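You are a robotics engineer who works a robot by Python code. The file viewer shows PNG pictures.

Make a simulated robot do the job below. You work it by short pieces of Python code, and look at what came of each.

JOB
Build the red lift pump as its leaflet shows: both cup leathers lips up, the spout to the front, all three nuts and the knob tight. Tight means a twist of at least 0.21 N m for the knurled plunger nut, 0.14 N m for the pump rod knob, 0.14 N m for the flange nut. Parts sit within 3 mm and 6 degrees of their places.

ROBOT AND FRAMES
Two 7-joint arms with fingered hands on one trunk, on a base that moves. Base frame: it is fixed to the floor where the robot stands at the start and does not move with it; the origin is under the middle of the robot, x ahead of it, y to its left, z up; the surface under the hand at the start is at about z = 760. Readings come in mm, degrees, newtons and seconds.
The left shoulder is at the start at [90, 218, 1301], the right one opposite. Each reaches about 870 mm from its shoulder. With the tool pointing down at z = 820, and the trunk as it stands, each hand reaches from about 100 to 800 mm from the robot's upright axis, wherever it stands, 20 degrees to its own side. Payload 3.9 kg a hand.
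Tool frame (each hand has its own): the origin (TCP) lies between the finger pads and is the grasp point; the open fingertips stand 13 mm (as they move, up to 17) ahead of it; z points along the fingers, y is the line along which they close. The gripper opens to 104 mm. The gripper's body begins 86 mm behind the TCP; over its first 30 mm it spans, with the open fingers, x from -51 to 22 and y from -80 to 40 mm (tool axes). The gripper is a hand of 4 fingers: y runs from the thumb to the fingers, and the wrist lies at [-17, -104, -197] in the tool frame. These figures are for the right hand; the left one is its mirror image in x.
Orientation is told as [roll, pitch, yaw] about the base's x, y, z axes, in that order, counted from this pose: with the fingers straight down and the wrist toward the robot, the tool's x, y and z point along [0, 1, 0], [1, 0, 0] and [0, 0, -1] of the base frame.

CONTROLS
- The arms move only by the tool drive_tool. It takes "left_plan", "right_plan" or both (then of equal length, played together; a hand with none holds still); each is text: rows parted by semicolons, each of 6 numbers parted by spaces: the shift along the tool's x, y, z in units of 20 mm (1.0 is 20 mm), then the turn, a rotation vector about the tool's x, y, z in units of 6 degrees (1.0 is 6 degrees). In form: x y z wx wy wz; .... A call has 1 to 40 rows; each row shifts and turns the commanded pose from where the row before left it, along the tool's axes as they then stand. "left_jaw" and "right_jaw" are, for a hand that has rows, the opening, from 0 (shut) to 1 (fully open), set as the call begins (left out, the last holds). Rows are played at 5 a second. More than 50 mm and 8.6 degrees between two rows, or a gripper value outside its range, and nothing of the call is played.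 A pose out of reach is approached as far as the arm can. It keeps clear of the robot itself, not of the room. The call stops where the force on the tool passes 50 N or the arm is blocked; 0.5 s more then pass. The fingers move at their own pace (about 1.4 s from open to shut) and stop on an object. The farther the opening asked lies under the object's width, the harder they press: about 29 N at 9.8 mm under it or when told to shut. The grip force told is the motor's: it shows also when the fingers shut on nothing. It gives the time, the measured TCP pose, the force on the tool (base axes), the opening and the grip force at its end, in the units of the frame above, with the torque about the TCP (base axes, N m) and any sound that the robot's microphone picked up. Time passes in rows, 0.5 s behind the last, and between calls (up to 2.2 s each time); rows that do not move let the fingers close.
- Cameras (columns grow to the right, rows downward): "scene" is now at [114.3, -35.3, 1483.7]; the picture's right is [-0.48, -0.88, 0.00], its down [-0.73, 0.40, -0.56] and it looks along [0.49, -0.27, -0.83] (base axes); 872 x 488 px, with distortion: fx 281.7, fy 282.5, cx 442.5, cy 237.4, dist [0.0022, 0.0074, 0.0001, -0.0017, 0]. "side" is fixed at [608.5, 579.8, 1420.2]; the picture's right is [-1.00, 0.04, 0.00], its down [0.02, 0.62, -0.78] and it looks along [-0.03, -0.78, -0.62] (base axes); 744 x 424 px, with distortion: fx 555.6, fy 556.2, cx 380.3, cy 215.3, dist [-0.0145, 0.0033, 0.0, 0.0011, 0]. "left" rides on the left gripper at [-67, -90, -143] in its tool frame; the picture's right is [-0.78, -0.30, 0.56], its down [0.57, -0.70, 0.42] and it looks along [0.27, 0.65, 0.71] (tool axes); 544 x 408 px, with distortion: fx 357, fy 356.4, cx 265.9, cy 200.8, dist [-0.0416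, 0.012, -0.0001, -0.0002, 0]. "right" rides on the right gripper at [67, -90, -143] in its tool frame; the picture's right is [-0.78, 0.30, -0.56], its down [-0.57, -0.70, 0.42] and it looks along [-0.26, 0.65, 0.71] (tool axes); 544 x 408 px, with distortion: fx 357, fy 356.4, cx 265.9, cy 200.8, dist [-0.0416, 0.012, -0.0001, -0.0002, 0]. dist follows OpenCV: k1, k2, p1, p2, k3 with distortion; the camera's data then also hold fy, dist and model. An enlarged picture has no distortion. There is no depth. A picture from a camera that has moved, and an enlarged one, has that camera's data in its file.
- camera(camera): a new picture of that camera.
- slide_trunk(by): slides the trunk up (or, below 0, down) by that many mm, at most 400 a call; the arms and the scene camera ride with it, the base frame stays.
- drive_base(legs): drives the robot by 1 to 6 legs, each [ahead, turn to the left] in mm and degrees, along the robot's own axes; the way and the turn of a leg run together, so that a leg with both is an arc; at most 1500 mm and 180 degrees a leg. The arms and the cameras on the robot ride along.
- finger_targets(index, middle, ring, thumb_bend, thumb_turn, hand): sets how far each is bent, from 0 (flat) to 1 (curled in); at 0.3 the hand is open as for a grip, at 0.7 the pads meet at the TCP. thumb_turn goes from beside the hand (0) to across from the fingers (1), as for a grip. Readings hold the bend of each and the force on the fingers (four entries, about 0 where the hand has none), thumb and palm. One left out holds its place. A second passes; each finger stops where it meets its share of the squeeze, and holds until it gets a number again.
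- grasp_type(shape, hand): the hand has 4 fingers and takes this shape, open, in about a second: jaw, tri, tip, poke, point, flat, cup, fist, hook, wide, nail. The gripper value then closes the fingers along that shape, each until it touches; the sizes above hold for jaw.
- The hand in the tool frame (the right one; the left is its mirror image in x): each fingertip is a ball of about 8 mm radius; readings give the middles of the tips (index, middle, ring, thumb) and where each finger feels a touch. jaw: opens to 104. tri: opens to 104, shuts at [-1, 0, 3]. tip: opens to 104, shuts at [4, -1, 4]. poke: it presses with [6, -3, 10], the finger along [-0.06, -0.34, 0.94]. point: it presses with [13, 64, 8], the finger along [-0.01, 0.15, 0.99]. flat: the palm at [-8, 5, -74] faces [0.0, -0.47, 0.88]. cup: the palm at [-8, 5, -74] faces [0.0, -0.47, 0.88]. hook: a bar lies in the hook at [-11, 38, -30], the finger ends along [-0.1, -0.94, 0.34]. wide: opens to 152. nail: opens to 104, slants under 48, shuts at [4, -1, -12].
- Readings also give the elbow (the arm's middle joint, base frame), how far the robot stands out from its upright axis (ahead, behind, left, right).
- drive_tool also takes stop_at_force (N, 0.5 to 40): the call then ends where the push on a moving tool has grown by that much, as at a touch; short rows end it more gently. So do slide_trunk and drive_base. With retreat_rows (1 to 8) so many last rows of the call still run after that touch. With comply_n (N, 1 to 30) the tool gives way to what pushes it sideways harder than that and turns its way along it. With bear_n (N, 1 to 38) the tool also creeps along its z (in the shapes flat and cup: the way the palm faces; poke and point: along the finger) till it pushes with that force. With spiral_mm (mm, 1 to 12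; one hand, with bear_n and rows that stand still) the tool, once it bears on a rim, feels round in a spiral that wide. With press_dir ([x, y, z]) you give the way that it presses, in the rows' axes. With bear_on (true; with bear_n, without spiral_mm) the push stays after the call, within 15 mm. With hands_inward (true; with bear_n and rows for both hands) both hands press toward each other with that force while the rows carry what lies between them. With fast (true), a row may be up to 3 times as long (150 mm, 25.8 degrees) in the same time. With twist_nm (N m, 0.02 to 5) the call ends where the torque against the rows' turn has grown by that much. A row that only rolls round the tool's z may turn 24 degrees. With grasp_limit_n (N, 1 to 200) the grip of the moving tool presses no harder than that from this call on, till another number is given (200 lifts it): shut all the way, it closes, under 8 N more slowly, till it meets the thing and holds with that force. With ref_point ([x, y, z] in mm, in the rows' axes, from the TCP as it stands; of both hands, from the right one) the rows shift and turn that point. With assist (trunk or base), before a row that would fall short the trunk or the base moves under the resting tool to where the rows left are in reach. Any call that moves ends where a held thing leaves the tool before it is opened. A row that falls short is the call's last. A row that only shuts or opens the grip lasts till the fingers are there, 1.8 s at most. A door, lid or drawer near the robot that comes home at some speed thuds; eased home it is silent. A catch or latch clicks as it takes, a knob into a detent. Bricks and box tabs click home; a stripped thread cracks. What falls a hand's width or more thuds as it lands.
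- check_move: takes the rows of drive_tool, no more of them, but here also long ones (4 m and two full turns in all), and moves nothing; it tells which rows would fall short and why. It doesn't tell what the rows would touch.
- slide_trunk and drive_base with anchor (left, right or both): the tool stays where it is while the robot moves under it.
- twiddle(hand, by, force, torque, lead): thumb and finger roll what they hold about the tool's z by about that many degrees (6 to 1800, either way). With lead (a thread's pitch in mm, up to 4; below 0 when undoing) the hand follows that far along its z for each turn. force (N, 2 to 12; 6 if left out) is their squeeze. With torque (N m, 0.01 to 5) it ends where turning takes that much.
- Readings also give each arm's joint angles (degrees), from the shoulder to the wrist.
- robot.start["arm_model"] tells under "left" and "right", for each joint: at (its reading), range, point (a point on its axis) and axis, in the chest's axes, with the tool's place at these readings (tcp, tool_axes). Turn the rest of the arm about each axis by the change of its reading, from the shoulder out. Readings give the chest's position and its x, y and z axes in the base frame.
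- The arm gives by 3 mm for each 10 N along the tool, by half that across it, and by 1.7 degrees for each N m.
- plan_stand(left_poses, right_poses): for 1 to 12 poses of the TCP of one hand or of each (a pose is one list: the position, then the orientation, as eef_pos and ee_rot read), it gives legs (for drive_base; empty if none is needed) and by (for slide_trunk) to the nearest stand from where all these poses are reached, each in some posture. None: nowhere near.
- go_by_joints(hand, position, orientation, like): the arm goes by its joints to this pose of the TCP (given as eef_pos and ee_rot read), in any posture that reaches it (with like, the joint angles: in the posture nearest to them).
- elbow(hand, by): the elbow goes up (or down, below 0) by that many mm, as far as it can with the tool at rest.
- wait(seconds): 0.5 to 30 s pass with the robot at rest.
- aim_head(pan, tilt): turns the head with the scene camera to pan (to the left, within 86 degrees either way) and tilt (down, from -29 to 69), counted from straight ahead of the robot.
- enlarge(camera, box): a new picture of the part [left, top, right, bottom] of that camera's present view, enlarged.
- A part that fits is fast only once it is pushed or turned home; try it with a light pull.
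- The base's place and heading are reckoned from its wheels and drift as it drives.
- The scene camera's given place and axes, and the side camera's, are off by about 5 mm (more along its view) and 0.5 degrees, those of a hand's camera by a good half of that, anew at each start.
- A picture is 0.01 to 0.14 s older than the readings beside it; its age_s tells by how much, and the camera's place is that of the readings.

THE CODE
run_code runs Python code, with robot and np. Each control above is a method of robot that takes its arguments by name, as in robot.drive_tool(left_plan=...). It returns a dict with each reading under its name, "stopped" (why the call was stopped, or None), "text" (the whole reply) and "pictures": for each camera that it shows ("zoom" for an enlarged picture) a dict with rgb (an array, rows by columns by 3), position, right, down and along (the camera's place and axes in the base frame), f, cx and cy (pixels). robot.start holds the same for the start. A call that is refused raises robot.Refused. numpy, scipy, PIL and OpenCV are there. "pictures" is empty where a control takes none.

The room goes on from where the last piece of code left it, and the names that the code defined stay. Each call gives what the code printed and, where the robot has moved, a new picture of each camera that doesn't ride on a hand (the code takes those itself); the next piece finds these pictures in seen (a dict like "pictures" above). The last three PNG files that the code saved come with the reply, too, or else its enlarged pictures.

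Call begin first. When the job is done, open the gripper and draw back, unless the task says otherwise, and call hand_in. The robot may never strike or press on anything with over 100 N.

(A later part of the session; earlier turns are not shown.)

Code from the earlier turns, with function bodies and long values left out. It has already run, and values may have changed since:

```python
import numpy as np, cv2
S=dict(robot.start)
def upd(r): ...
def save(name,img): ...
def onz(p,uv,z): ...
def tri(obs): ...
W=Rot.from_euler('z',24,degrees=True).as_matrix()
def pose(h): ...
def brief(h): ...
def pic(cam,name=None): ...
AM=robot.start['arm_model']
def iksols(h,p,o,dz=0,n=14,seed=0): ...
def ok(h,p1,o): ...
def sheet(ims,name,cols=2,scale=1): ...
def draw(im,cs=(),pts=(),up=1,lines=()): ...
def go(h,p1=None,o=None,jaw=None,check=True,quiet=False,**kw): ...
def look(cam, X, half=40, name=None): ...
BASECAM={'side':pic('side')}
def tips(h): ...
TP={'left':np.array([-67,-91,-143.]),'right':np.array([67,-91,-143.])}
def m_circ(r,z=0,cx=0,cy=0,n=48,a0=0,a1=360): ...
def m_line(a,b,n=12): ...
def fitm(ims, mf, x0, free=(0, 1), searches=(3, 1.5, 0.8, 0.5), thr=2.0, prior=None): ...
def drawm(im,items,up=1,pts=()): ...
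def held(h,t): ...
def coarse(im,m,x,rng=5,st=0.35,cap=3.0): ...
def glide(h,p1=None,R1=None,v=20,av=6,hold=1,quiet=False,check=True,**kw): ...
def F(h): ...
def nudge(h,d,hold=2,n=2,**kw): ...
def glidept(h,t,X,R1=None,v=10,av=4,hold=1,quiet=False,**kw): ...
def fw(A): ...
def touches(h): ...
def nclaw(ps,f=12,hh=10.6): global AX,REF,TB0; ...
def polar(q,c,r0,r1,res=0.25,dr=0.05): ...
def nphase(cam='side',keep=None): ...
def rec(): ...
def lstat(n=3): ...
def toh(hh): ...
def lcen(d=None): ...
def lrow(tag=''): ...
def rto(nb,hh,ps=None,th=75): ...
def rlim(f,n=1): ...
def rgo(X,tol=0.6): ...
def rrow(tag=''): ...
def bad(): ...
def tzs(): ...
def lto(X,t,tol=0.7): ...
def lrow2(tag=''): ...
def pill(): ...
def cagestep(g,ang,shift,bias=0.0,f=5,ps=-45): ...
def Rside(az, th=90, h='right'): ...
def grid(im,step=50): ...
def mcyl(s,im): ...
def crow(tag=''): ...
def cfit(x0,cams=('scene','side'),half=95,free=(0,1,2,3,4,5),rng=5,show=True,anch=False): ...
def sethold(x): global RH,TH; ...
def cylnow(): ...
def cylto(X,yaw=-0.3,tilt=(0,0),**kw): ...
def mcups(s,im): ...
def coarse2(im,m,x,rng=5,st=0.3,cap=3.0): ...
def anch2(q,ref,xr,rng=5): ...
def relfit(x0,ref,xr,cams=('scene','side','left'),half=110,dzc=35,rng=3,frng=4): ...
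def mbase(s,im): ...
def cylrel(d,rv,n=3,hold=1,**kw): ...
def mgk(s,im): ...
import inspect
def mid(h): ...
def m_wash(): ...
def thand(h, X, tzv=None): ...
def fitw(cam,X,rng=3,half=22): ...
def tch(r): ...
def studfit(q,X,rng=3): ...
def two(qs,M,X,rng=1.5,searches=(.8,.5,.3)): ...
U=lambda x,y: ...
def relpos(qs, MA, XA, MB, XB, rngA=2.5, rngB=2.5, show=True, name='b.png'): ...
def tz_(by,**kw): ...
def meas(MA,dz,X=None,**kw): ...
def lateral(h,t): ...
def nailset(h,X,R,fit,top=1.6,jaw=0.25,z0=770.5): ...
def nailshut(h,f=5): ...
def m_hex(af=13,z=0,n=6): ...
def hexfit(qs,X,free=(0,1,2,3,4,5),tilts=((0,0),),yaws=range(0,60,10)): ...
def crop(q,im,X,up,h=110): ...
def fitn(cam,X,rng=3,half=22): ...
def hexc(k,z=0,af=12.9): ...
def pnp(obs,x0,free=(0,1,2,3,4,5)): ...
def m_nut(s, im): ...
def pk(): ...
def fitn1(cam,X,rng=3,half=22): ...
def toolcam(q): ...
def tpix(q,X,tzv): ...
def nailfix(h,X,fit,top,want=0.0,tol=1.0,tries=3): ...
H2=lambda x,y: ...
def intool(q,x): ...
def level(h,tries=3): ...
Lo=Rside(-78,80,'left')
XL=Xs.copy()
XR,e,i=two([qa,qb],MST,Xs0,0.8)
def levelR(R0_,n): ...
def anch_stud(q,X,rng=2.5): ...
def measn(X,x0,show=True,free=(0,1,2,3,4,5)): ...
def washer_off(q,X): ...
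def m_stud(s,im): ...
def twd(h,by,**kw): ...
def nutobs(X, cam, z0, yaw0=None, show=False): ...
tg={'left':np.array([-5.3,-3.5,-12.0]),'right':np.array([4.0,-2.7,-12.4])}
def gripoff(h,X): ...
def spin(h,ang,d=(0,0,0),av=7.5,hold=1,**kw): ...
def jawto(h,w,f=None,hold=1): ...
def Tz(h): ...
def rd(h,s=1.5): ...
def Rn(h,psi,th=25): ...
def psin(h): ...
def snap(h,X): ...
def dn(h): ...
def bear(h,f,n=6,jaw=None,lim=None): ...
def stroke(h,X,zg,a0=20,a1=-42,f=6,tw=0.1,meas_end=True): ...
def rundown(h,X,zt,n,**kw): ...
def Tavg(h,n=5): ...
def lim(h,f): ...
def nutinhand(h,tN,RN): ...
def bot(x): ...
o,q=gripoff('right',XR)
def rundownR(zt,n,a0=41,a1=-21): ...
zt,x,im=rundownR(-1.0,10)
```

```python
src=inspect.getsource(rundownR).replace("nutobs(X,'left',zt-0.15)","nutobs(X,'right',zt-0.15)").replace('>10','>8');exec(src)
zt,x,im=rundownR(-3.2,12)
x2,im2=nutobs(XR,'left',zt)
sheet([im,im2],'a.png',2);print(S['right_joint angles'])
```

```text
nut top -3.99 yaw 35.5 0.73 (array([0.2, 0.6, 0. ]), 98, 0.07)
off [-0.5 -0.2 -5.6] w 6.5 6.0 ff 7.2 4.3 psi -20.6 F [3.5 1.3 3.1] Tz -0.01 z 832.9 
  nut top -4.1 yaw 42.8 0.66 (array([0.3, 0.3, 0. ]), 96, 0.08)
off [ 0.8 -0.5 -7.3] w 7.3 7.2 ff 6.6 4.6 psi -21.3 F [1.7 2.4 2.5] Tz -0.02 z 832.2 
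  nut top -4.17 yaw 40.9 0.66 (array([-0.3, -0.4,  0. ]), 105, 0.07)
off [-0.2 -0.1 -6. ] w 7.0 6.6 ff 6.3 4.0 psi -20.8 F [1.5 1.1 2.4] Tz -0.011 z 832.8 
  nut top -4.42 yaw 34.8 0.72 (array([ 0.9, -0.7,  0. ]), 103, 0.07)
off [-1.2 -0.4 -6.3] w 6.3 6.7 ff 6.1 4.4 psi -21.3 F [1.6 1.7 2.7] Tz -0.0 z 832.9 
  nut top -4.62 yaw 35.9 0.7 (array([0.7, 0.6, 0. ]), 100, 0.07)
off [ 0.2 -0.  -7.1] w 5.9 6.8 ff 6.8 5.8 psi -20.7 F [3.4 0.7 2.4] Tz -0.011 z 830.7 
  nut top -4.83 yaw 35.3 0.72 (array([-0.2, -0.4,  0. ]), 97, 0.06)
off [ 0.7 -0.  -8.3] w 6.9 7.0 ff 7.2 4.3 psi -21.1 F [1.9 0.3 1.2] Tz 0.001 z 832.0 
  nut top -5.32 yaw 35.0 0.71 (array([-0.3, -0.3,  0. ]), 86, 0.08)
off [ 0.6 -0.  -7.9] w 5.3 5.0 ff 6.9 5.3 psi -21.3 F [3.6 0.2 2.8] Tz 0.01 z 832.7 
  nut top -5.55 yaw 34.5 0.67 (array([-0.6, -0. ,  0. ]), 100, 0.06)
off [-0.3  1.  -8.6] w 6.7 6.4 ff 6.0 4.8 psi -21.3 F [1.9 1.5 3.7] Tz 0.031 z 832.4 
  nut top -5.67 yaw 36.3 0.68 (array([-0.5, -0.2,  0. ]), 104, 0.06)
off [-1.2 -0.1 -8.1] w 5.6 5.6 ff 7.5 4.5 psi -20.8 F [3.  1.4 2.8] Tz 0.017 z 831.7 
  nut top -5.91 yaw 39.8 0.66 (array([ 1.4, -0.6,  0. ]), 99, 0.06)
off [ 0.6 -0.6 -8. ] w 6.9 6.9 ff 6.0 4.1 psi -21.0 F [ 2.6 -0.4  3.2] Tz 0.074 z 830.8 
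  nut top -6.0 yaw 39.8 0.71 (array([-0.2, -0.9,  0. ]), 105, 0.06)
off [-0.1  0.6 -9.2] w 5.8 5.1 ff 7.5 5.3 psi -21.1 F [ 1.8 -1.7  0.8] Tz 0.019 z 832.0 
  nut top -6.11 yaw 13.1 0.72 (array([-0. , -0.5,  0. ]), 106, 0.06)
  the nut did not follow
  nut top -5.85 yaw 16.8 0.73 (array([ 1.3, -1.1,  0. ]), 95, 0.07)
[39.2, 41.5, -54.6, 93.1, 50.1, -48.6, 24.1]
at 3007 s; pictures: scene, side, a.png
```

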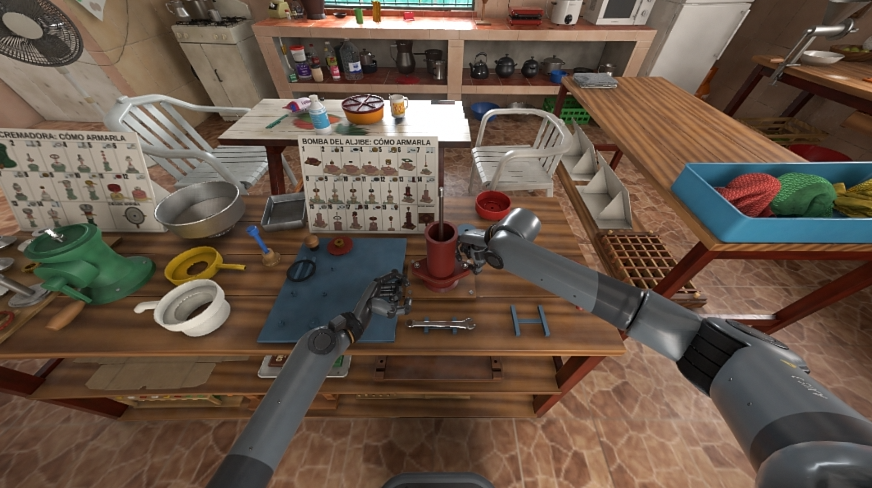

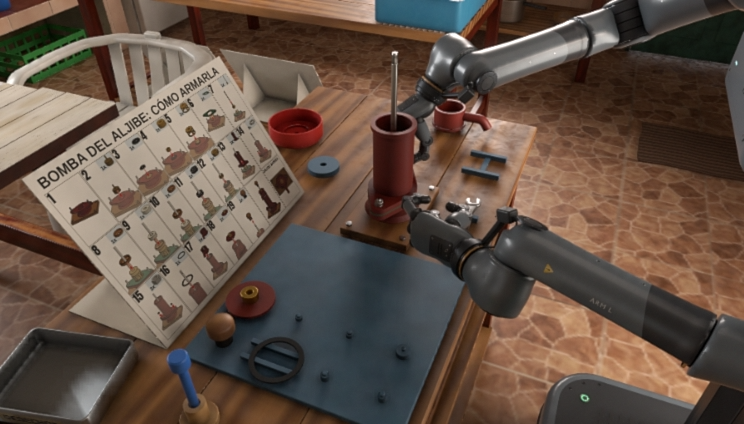

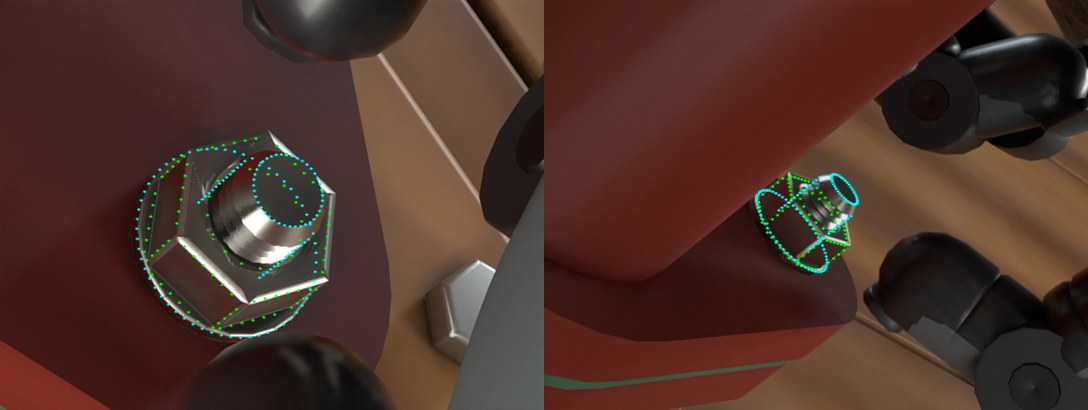

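```python
spin('right',8-psin('right'),stop_at_force=4)
nudge('right',[0,-5,20],n=3,hold=0,stop_at_force=4);nudge('right',[0,-40,15],n=4,hold=0,stop_at_force=4)
tz_(15)
glide('left',[500,200,915],Lo,v=18,av=4,quiet=True)
glide('right',[500,-130,880],[0,0,5],v=15,av=4,quiet=True)
upd(robot.grasp_type(shape='tri',hand='right'))
go('right',jaw=0.125,check=False,hold=5,quiet=True);print(S['right_fingertips'],S['right_gripper_width'])
go('right',jaw=0.35,check=False,hold=3,quiet=True);print(S['right_fingertips'],S['right_gripper_width'])
glide('right',[470,-110,850],[0,0,0],v=15,av=4)
WQ=[look('right',[465,-60,775],35),look('right',[465,70,775],30),look('scene',[465,5,775],50),look('side',[465,5,775],70),look('left',[465,-60,775],40)]
sheet([q['rgb'] for q in WQ[:4]],'a.png',2);save('b.png',WQ[4]['rgb'])
```

```text
[[7.9, 13.7, 3.5], [-10.8, 13.9, 4.1], [-29.9, -8.1, -54.0], [0.3, -15.8, 3.3]] 12.7
[[8.0, 26.4, 4.4], [-10.8, 26.3, 4.3], [-29.9, -8.1, -54.0], [0.4, -27.3, 2.5]] 35.6
right p [ 469.6 -109.8  848.4] rpy [ 0.1 -0.1  0. ] F [-0.3  0.2  0.3] T [-0.01  0.01  0.01] w 35.6 gf 0.0 ff [0.0, 0.0, 0.0, 0.0, 0.0, 0.0] stop: None
at 3025 s; pictures: scene, side, a.png, b.png
```

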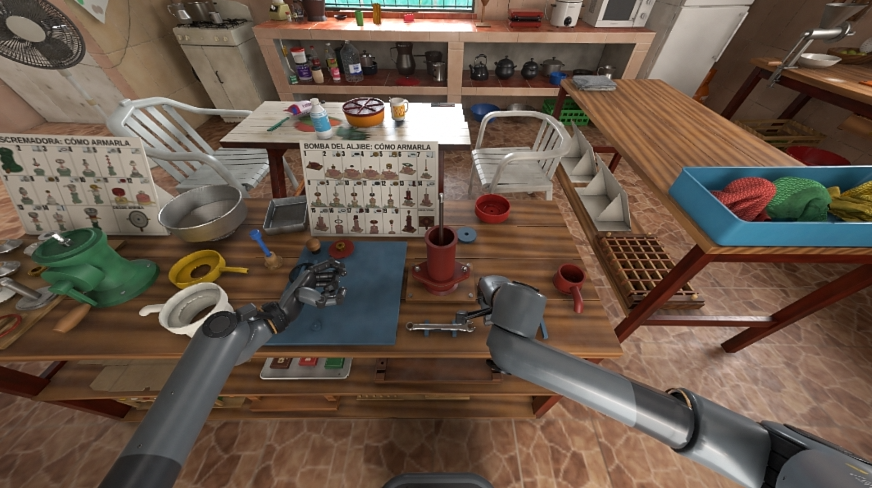

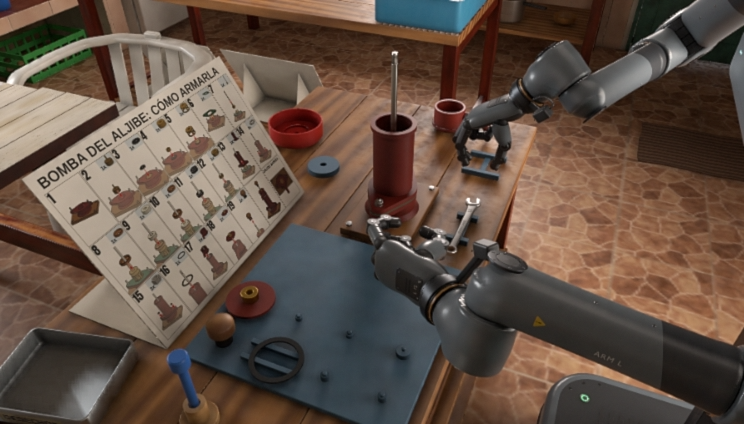

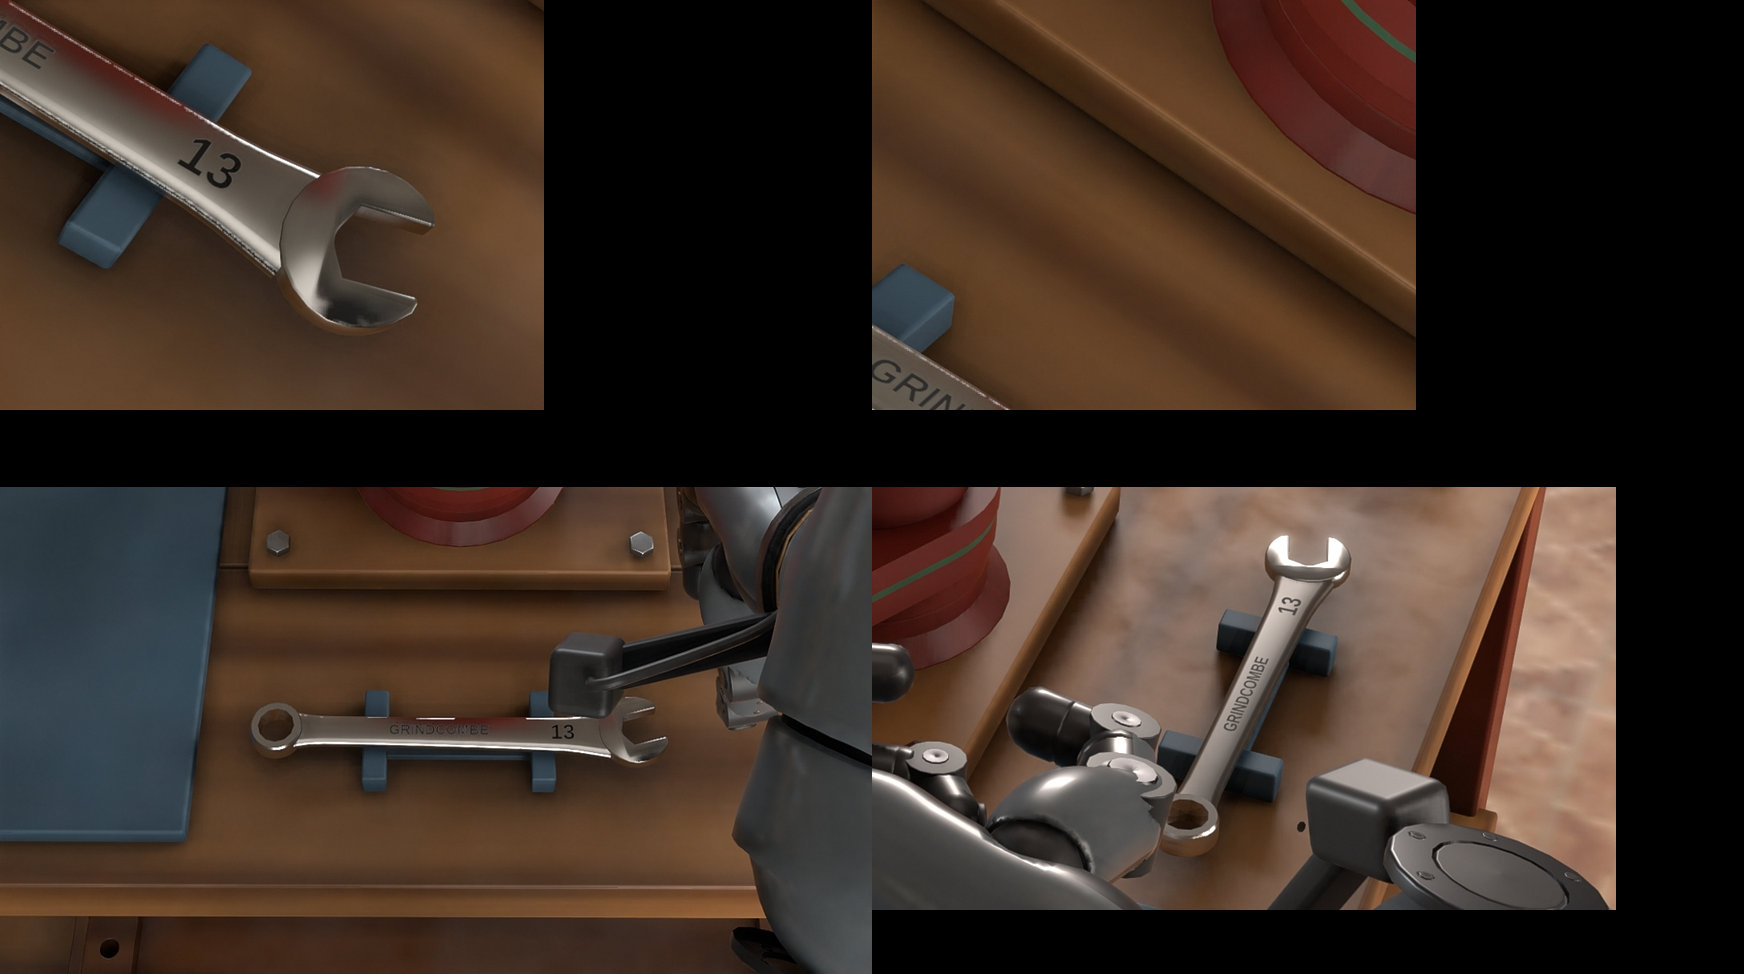

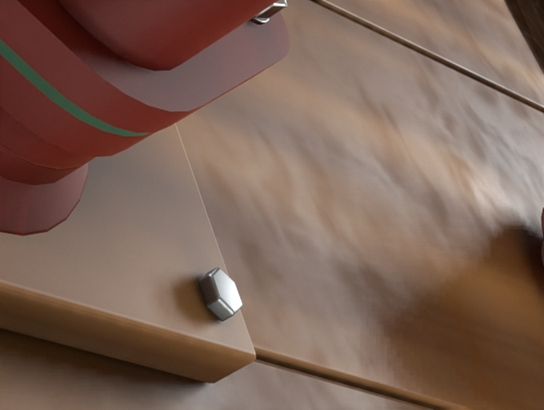

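```python
import inspect
print([q['rgb'].shape for q in WQ])
save('a.png',WQ[0]['rgb']);save('b.png',WQ[2]['rgb']);save('c.png',WQ[3]['rgb'])
```

```text
[(410, 544, 3), (410, 544, 3), (487, 872, 3), (423, 744, 3), (410, 544, 3)]
at 3025 s; pictures: a.png, b.png, c.png
```

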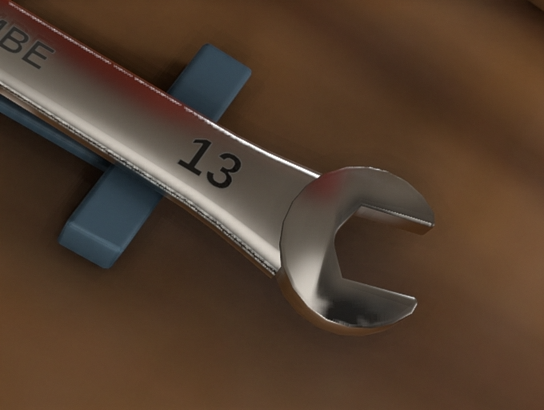

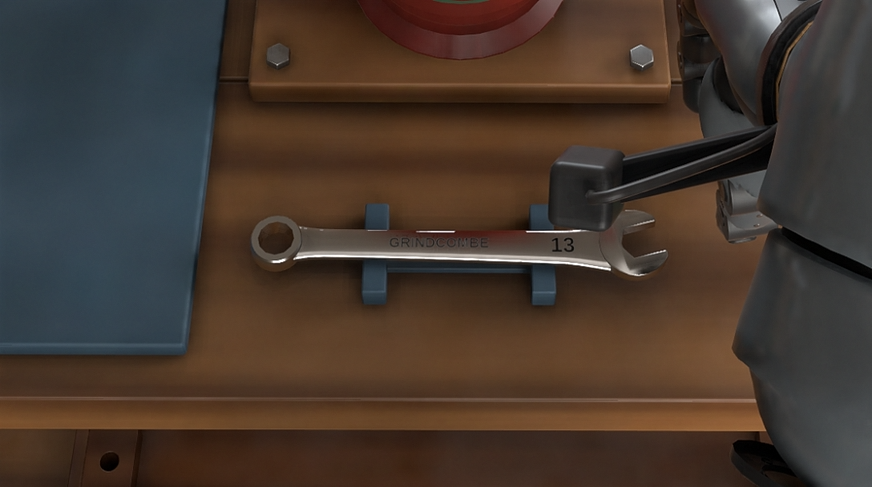

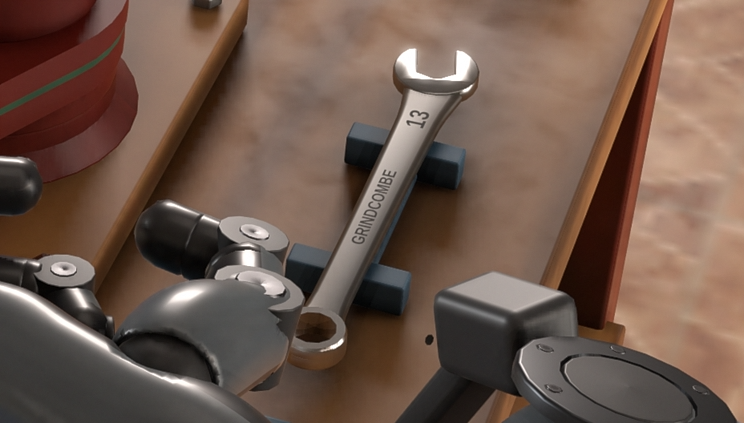

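```python
A,Sc,Sd=WQ[0],WQ[2],WQ[3]
print('tip+u',tri([(A,(433,223)),(Sc,(655,219)),(Sd,(415,49))]))
print('tip-u',tri([(A,(415,300)),(Sc,(667,250)),(Sd,(457,50))]))
print('root+',tri([(A,(360,206)),(Sc,(626,227)),(Sd,(417,69))]))
print('root-',tri([(A,(342,276)),(Sc,(635,258)),(Sd,(455,72))]))
print('ring',tri([(Sc,(275,238)),(Sd,(317,329))]))
print('railR+',tri([(A,(210,43)),(Sc,(532,205)),(Sd,(353,133))]))
for z in (772,774,776):
    print(z,[onz(A,uv,z).round(1) for uv in [(433,223),(415,300),(360,206),(335,232),(342,276)]])
    print('  sc',[onz(Sc,uv,z).round(1) for uv in [(275,238),(251,238),(300,238),(400,231),(400,257),(500,231),(500,258),(376,205),(543,205),(376,291)]])
```

```text
tip+u (array([475.86, -86.04, 777.08]), [1.29, 0.55, 0.8])
tip-u (array([461.61, -89.76, 777.86]), [1.11, 0.58, 0.58])
root+ (array([471.49, -73.06, 778.25]), [1.01, 0.73, 0.44])
root- (array([458.57, -76.26, 778.1 ]), [1.26, 1.06, 0.24])
ring (array([464.75,  72.49, 779.77]), [0.51, 0.51])
railR+ (array([483.75, -34.67, 774.69]), [1.82, 0.77, 1.08])
772 [array([479.6, -87. , 772. ]), array([465. , -90.8, 772. ]), array([475.1, -73.4, 772. ]), array([468.4, -71.9, 772. ]), array([462.1, -76.9, 772. ])]
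  sc [array([469.2,  73.3, 772. ]), array([469.2,  83.4, 772. ]), array([469.2,  62.8, 772. ]), array([472.4,  21. , 772. ]), array([460.8,  20.7, 772. ]), array([472.4, -21.1, 772. ]), array([460.4, -20.9, 772. ]), array([484.3,  31.5, 772. ]), array([484.3, -39.6, 772. ]), array([446. ,  30.1, 772. ])]
774 [array([478.7, -86.6, 774. ]), array([464.2, -90.4, 774. ]), array([474.2, -73.1, 774. ]), array([467.6, -71.6, 774. ]), array([461.4, -76.6, 774. ])]
  sc [array([468.2,  73.1, 774. ]), array([468.2,  83.1, 774. ]), array([468.2,  62.6, 774. ]), array([471.4,  20.9, 774. ]), array([459.8,  20.6, 774. ]), array([471.4, -21.1, 774. ]), array([459.4, -20.9, 774. ]), array([483.2,  31.4, 774. ]), array([483.3, -39.5, 774. ]), array([445.1,  30. , 774. ])]
776 [array([477.8, -86.2, 776. ]), array([463.5, -89.9, 776. ]), array([473.3, -72.8, 776. ]), array([466.8, -71.3, 776. ]), array([460.6, -76.3, 776. ])]
  sc [array([467.2,  72.9, 776. ]), array([467.2,  82.8, 776. ]), array([467.2,  62.4, 776. ]), array([470.4,  20.8, 776. ]), array([458.8,  20.5, 776. ]), array([470.4, -21. , 776. ]), array([458.4, -20.8, 776. ]), array([482.2,  31.3, 776. ]), array([482.2, -39.4, 776. ]), array([444.2,  29.9, 776. ])]
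at 3025 s; pictures: none, as the robot has not moved
```

```python
print(np.array(S['right_fingertips']))
print('block edge',onz(Sc,(450,84),782).round(1),onz(Sc,(250,82),782).round(1),onz(Sc,(668,86),782).round(1))
print('table',onz(Sc,(450,100),760).round(1))
print(S['right_joint angles'],W@np.array(S['right_elbow']))
glide('right',[465,-4,850],[0,0,0],v=20)
qa=pic('right');qb=look('right',[465,72,778],18);qc=look('right',[466,-78,778],22);qd=look('right',[465,-4,776],40)
sheet([qa['rgb'],qb['rgb'],qc['rgb'],qd['rgb']],'a.png')
```

```text
[[  8.   26.4   4.4]
 [-10.8  26.3   4.3]
 [-29.9  -8.1 -54. ]
 [  0.4 -27.3   2.5]]
block edge [537.2   0.3 782. ] [538.1  88.9 782. ] [536.3 -96.4 782. ]
table [542.3   0.3 760. ]
[15.4, 46.1, -55.3, 124.3, 3.0, -76.4, 70.0] [ 161.89 -408.36 1029.1 ]
right p [465.3  -3.9 850.3] rpy [-0.2 -0.2 -0.1] F [-0.1 -0.2  0.3] T [-0.   -0.02  0.02] w 35.6 gf 0.1 ff [0.0, 0.0, 0.1, 0.0, 0.0, 0.1] stop: None
at 3027 s; pictures: scene, side, a.png
```

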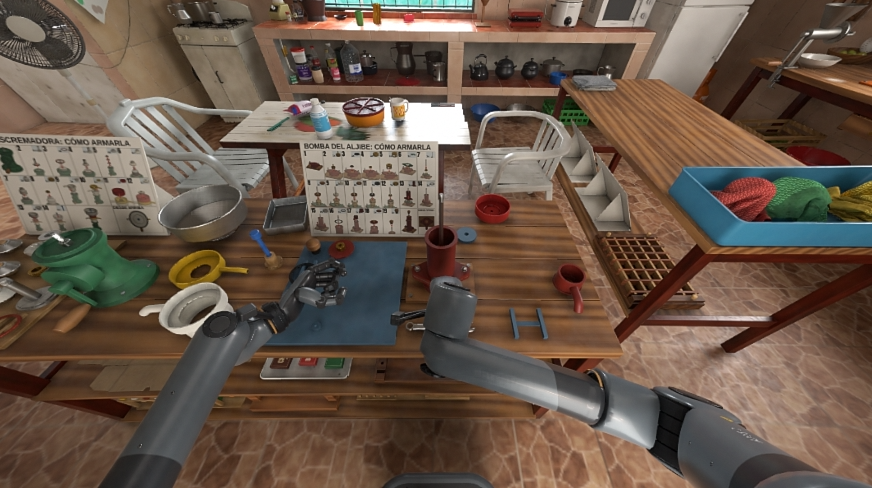

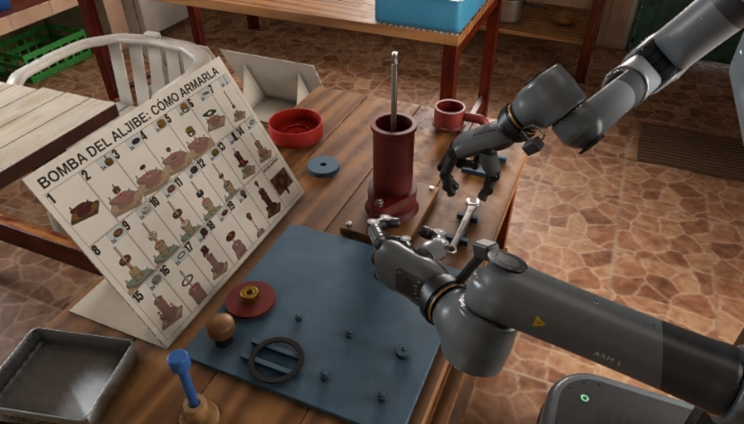

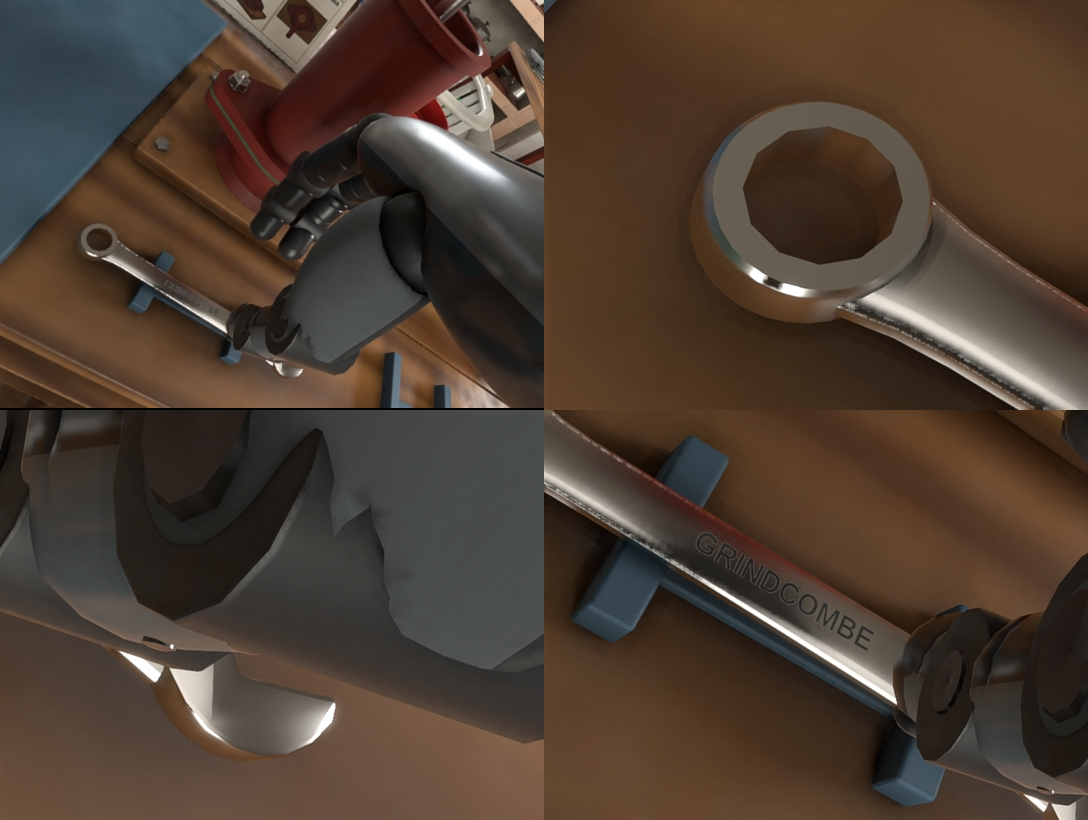

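```python
def handfor(X,psi,d=75,z=833):
    return np.r_[X[:2]+d*fw(90+psi)[:2],z]
print(fw(30))
for psi in (135,120,100,80):
    p=handfor(XR,psi);print('R',psi,p.round(0),ok('right',p,[0,0,psi]))
    for q,m,pts in iksols('right',p,[0,0,psi])[:2]: print('    ',q.round(0),round(m,1))
for psi in (25,17,0,-20,-43):
    p=handfor(XL,psi);print('L',psi,p.round(0))
    for q,m,pts in iksols('left',p,[0,0,psi])[:2]: print('    ',q.round(0),round(m,1))
print('pick L')
for q,m,pts in iksols('left',[465,-4,779],[0,0,0])[:2]: print('    ',q.round(0),round(m,1))
print(AM['left']['range'],AM['right']['range']);print(S['left_joint angles'])
save('a.png',qb['rgb'])
```

```text
[0.87 0.5  0.  ]
R 135 [ 553. -122.  833.] True
     [ 64.  36. -83.  44. -56.  83.  56.] 31.7
     [  54.   34.  -54.   67.  100.  -90. -100.] 24.6
R 120 [ 542. -106.  833.] True
     [ 60.  42. -79.  57. -56.  72.  72.] 43.2
     [ 47.  38. -50.  78.  96. -82. -83.] 33.1
R 100 [533. -82. 833.] True
     [ 57.  48. -80.  70. -57.  55.  92.] 60.4
     [ 39.  40. -46.  91.  87. -70. -60.] 44.5
R 80 [533. -56. 833.] True
     [ 56.  51. -79.  79. -67.  40. 118.] 53.5
     [ 33.  40. -46.  99.  71. -61. -35.] 44.9
L 25 [574. 127. 833.]
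     [ 17.  16. -37.  96. -10. -84.  67.] 30.8
     [  78.   47.  -97.   92. -134.   65.  -76.] 30.1
L 17 [584. 131. 833.]
     [ 19.  22. -39.  97.  -4. -79.  62.] 35.8
     [  77.   50.  -97.   91. -135.   59.  -84.] 29.1
L 0 [606. 135. 833.]
     [ 23.  30. -41.  97.  10. -68.  50.] 47.1
     [  73.   53.  -93.   88. -132.   45. -106.] 31.6
L -20 [631. 130. 833.]
     [ 33.  39. -49.  92.  31. -54.  34.] 51.6
     [  75.   52.  -98.   77. -109.   26. -143.] 29.0
L -43 [657. 114. 833.]
     [ 43.  39. -52.  82.  58. -47.  -1.] 62.2
     [ 66.  47. -90.  61. -66.  27. 148.] 23.9
pick L
     [  9.  15. -55. 101. -17. -74.  62.] 37.7
     [  84.   28. -110.   98. -143.   61.  -65.] 21.2
[[-66.0, 170.0], [-23.0, 147.0], [-147.0, 147.0], [2.0, 144.0], [-164.0, 164.0], [-115.0, 115.0], [-172.0, 172.0]] [[-66.0, 170.0], [-23.0, 147.0], [-147.0, 147.0], [2.0, 144.0], [-164.0, 164.0], [-115.0, 115.0], [-172.0, 172.0]]
[-17.0, 27.7, 2.7, 113.7, 98.3, -39.6, 13.1]
at 3027 s; pictures: scene, side, a.png
```

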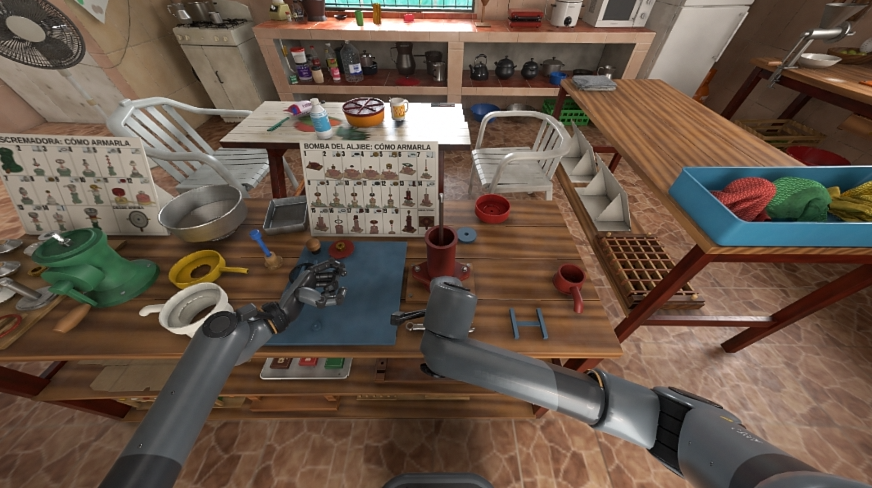

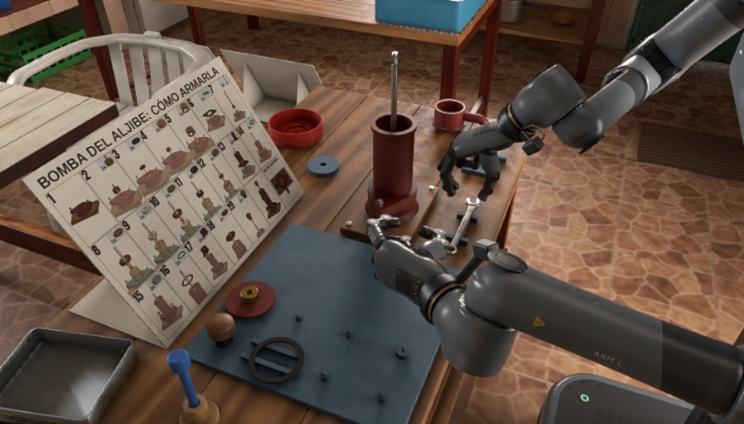

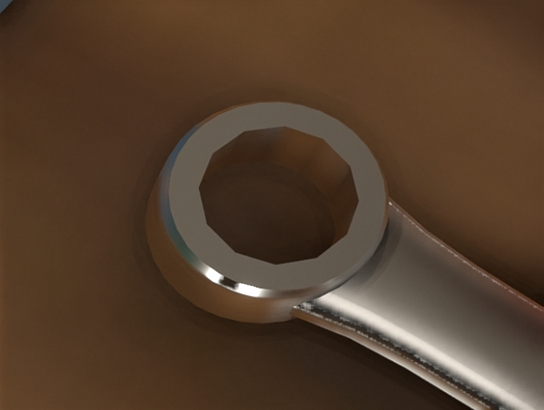

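```python
save('a.png',cv2.resize(A['rgb'][130:370,240:480],None,fx=4,fy=4,interpolation=cv2.INTER_CUBIC))
print(A['position'],A['tcp'])
```

```text
[380.17 -41.58 990.81] [ 470.72 -109.61  848.59]
at 3027 s; pictures: a.png
```

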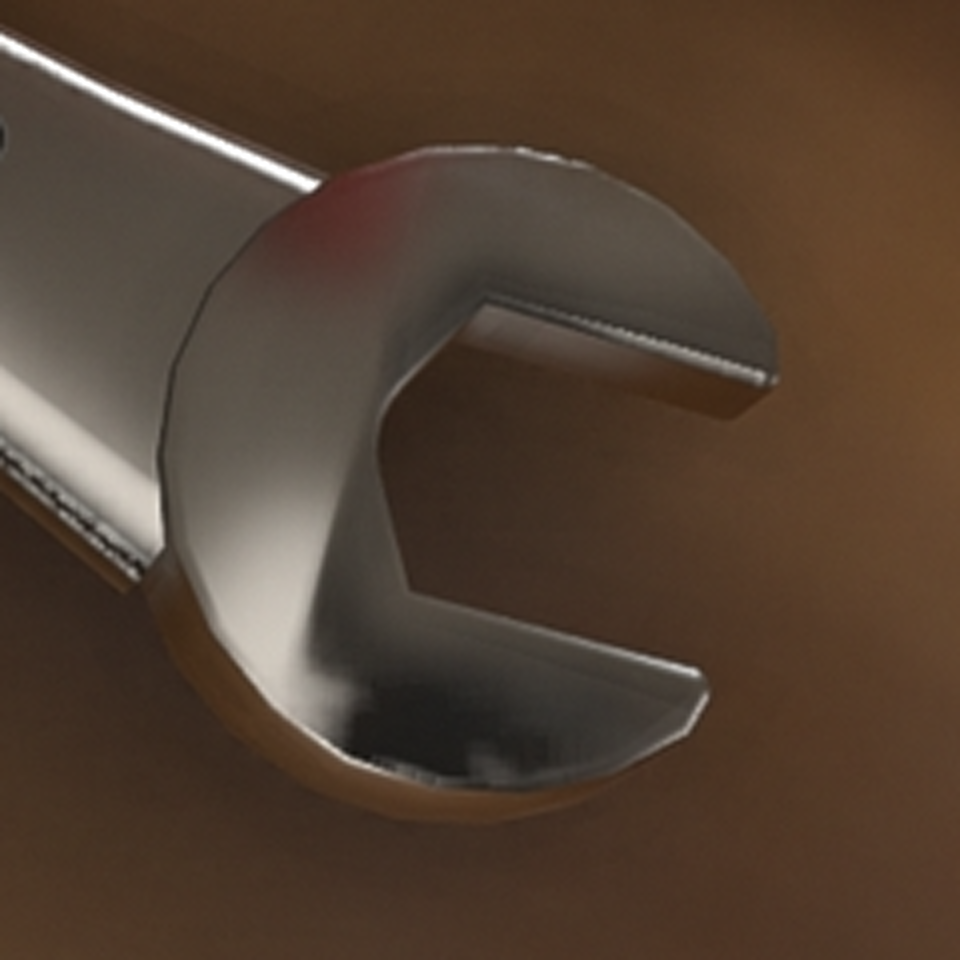

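```python
c4=lambda x,y:((x+0.5)/4-0.5+240,(y+0.5)/4-0.5+130)
inner=[(774,383),(486,304),(388,402),(378,440),(410,593),(700,672)]
outer=[(777,355),(740,285),(680,210),(590,163),(510,147),(420,150),(300,195),(212,285),(172,375),(160,465),(175,555),(215,635),(275,712),(350,760),(440,785),(520,787),(610,772),(688,735),(709,690)]
I=np.array([onz(A,c4(*p),778) for p in inner]);O=np.array([onz(A,c4(*p),778) for p in outer])
print(I.round(2))
d1=I[0]-I[1];d2=I[5]-I[4];print(np.degrees(np.arctan2(d1[1],d1[0])),np.degrees(np.arctan2(d2[1],d2[0])))
ex=d1/np.linalg.norm(d1)+d2/np.linalg.norm(d2);ex/=np.linalg.norm(ex);ey=np.cross([0,0,1],ex)
o=(I[1]+I[4])/2+3.8*ex;print('origin',o.round(2),'dir',np.degrees(np.arctan2(ex[1],ex[0])))
L=lambda X:np.c_[(X-o)@ex,(X-o)@ey]
print(L(I).round(2));print(L(O).round(2))
# thickness from the inner wall's lower corner
for zb in (774,773,772,771): print(zb,L(np.array([onz(A,c4(732,420),zb)])).round(2))
save('a.png',draw(A,[],[o]))
```

```text
[[476.46 -86.03 778.  ]
 [472.62 -72.65 778.  ]
 [466.45 -71.1  778.  ]
 [464.76 -71.57 778.  ]
 [459.63 -76.15 778.  ]
 [463.03 -89.23 778.  ]]
-73.99386618118301 -75.41556598968671
origin [467.13 -78.07 778.  ] dir -74.70471608543485
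[[10.14  6.9 ]
 [-3.77  6.73]
 [-6.9   1.19]
 [-6.89 -0.57]
 [-3.83 -6.73]
 [ 9.69 -6.9 ]]
[[  9.99   8.24]
 [  7.52  10.99]
 [  3.92  13.66]
 [ -0.73  14.59]
 [ -4.52  14.21]
 [ -8.45  12.82]
 [-13.07   9.19]
 [-15.65   4.13]
 [-16.21  -0.2 ]
 [-15.63  -4.11]
 [-13.97  -7.67]
 [-11.43 -10.53]
 [ -8.13 -13.05]
 [ -4.52 -14.26]
 [ -0.49 -14.39]
 [  2.94 -13.67]
 [  6.69 -12.13]
 [  9.78  -9.74]
 [ 10.27  -7.58]]
774 [[9.82 6.14]]
773 [[10.14  6.51]]
772 [[10.45  6.89]]
771 [[10.76  7.26]]
at 3027 s; pictures: a.png
```

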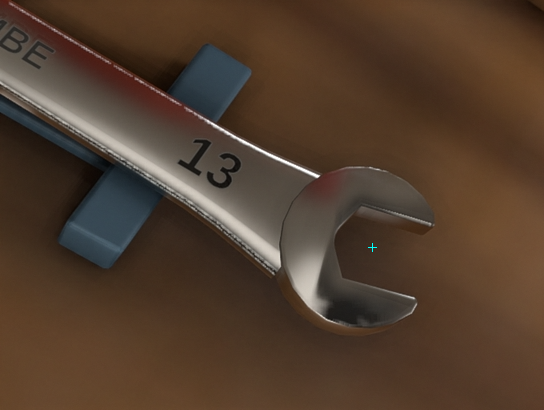

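```python
def m_span(s=None,im=None):
    o=[m_line([-3,6.75,0],[9,6.8,0],12),m_line([-3,-6.75,0],[9,-6.8,0],12),m_line([-4.2,6.0,0],[-6.6,1.8,0],6),m_line([-4.2,-6.0,0],[-6.6,-1.8,0],6),m_circ(14.35,0,-1.8,0,n=50,a0=48,a1=312)]
    return np.vstack(o)
MS=m_span();RINGC=np.array([-145.8,39.1,1.7])
SP0=np.r_[466.0,-78.3,778,0,0,-75]
glide('right',[470,-170,910],None,v=30)
R1=Rside(95,80)
print(ok('right',[420,-150,850],R1))
glide('right',[440,-170,900],R1,v=30,av=8)
print(S['right_joint angles'])
p,R=pose('right');print('cam',p+R@TP['right'],R@BASECAM['right']['tR'][2])
glide('left',[480,200,930],None,v=20)
glide('left',[465,170,900],[0,0,0],v=25,av=8)
upd(robot.grasp_type(shape='tri',hand='left'));jawto('left',0.3,5,hold=3)
print(S['left_joint angles'],np.array(S['left_fingertips']))
save('a.png',pic('right')['rgb'])
```

```text
right p [ 468.7 -169.5  909.3] rpy [-0.1 -0.1 -0.1] F [0.4 0.4 0.4] T [-0.01 -0.    0.02] w 35.6 gf 0.1 ff [0.0, 0.0, 0.0, 0.1, 0.0, 0.1] stop: None
True
right p [ 440.2 -170.2  901. ] rpy [79.8  0.   4.6] F [-0.2 -0.3 -0.8] T [ 0.02 -0.01  0.  ] w 35.6 gf 0.1 ff [0.0, 0.0, 0.1, 0.1, 0.0, 0.0] stop: None
[-15.7, 46.5, -6.4, 109.9, 126.4, -42.8, -5.2]
cam [ 359.8  -305.94  992.26] [ 0.59  0.71 -0.39]
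left p [478.9 200.  929.2] rpy [-80.   -0.2  11.9] F [-0.2  0.5 -0.3] T [-0.01  0.02  0.03] w 25.3 gf 0.0 ff [0.1, 0.1, 0.0, 0.0, 0.1, 0.0] stop: None
left p [465.3 170.3 900.1] rpy [ 0.1 -0.2 -0.2] F [0.7 1.  0.1] T [0.01 0.   0.03] w 25.3 gf 0.2 ff [0.0, 0.0, 0.0, 0.0, 0.1, 0.1] stop: None
[1.4, 41.1, -33.9, 132.8, 6.6, -80.8, 50.0] [[ -9.2  24.3   3.7]
 [ 10.1  23.4   4.4]
 [ 29.9  -7.4 -53.3]
 [ -0.1 -24.8   2.7]]
at 3040 s; pictures: scene, side, a.png
```

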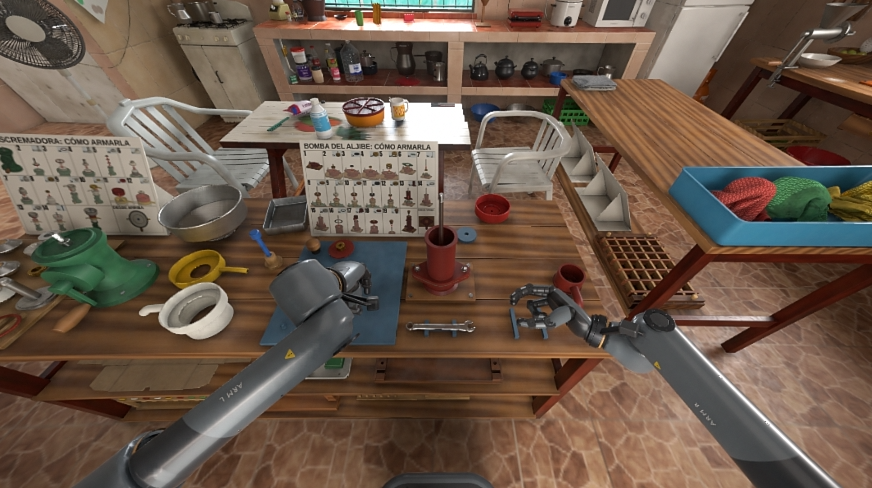

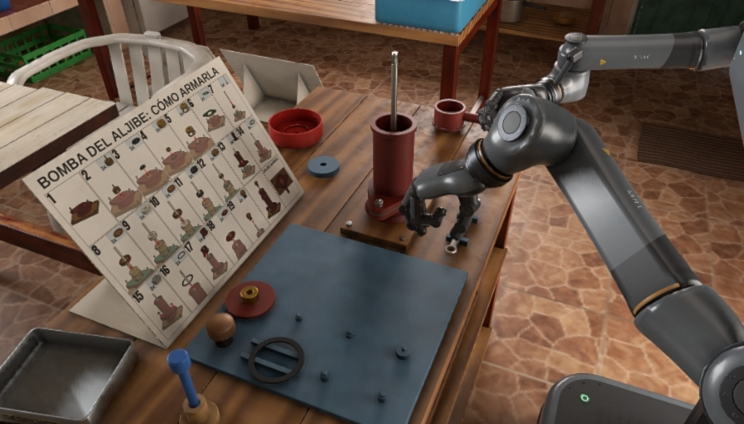

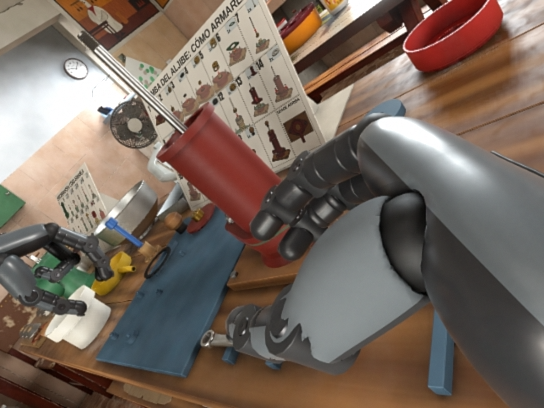

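```python
glide('left',[465,-3,850],[0,0,0],v=25)
glide('left',[465,-3,815],[0,0,0],v=12)
q=look('left',[466,-78,778],22);x,n,m=fitm([q],MS,coarse(q,MS,SP0,3,st=0.3),free=(0,1,5),searches=(1,.6,.4));print(x.round(2),n,m)
q2=look('left',[465,-4,790],45)
sheet([drawm(q,[(MS,x)]),q2['rgb'],pic('left')['rgb']],'a.png')
print(tips('left').round(1),S['left_joint angles'])
```

```text
left p [464.5  -2.9 851.1] rpy [0.  0.1 0.3] F [0.4 0.6 0. ] T [-0.01 -0.03  0.02] w 32.4 gf 0.0 ff [0.1, 0.0, 0.1, 0.0, 0.0, 0.0] stop: None
left p [466.4  -2.7 814.7] rpy [-0.1  0.2  0.3] F [-0.6  0.3 -0.3] T [-0.04 -0.02 -0.01] w 32.4 gf 0.0 ff [0.0, 0.0, 0.0, 0.0, 0.1, 0.0] stop: None
[466.24 -79.34 778.     0.     0.   -73.91] 68 0.08
[[490.8 -11.8 810.9]
 [489.8   7.5 810.2]
 [459.1  27.2 868. ]
 [441.6  -3.  812.1]] [13.8, 19.2, -57.8, 107.3, -11.5, -80.8, 65.0]
at 3044 s; pictures: scene, side, a.png
```

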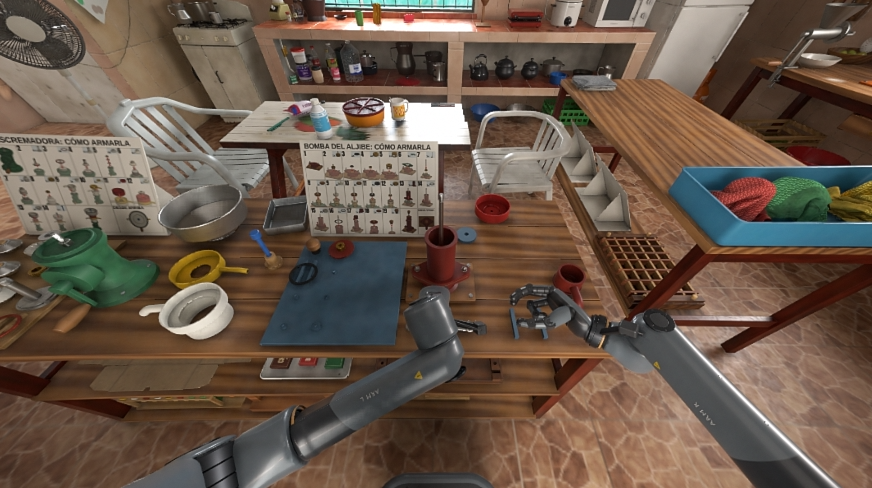

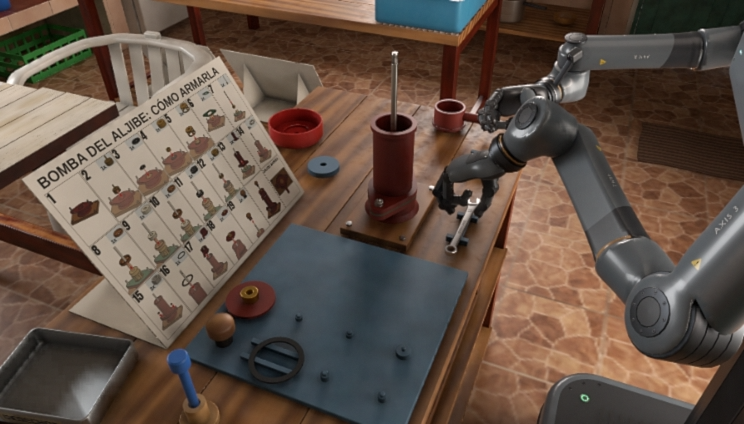

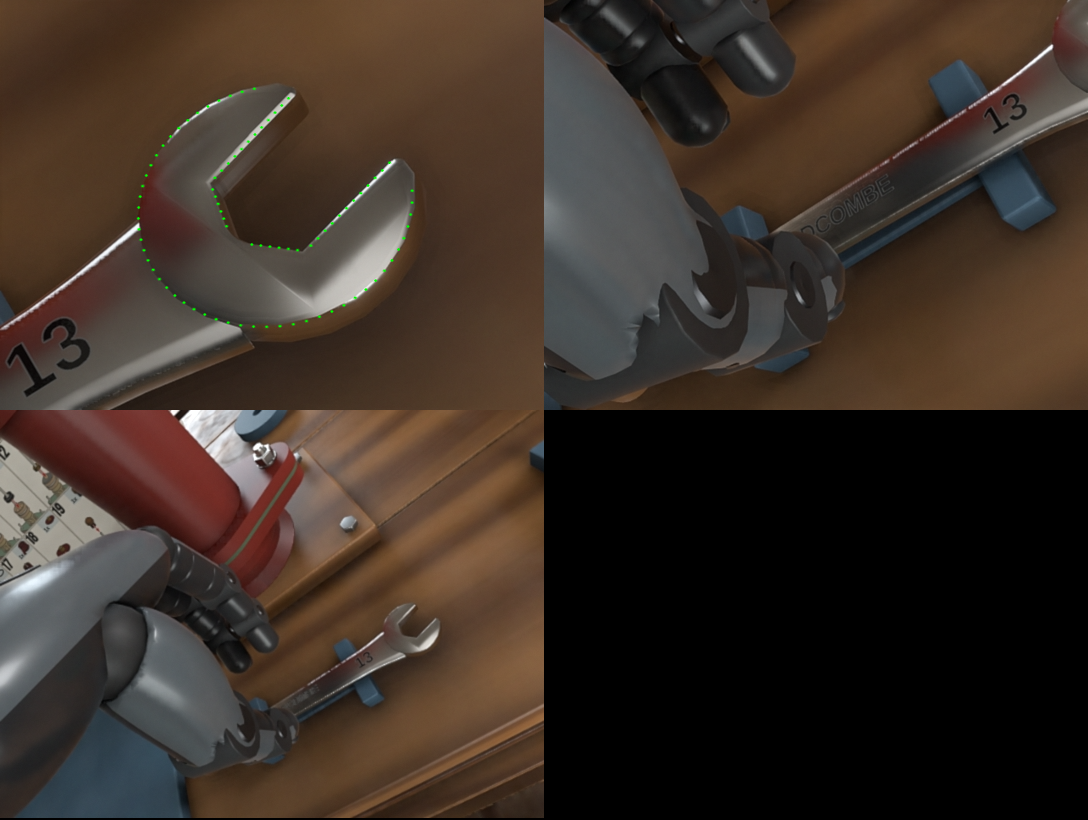

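```python
jawto('left',0.12,5,hold=3)
print(np.array(S['left_fingertips']))
glide('left',[451.8,-3,796],[0,0,0],v=8)
r=upd(robot.slide_trunk(by=-12,stop_at_force=1.5));print(r['stopped']);brief('left');print(tips('left').round(1),tch(r))
upd(robot.wait(seconds=1));print(F('left'))
save('a.png',look('left',[465,-4,780],35)['rgb'])
```

```text
[[ -8.1  14.2   3.8]
 [ 10.3  13.2   4.1]
 [ 29.9  -7.4 -53.3]
 [ -0.2 -14.7   2.7]]
left p [451.6  -2.6 796.3] rpy [-0.1  0.1 -0.4] F [ 0.5  0.2 -0.9] T [-0.01  0.01  0.03] w 12.2 gf 0.1 ff [0.0, 0.1, 0.0, 0.0, 0.0, 0.1] stop: None
the force on the tool changed by as much as was asked; the commanded pose is now the measured one
left p [450.9  -4.5 789.3] rpy [-0.1  0.1 -0.4] F [-0.3 -0.1  0.8] T [-0.    0.01 -0.01] w 12.3 gf 0.1 ff [0.6, 0.0, 0.0, 0.1, 0.1, 0.0] stop: the force on the tool changed by as much as was asked; the commanded pose is now the measured one
[[463.7 -13.4 786.2]
 [464.2   5.7 785.2]
 [443.8  25.6 842.6]
 [436.2  -4.6 786.6]] ['left_touch: [[-12.3, 14.7, 12.9], -, -, -]']
[-0.19  0.08  1.11]
at 3050 s; pictures: scene, side, a.png
```

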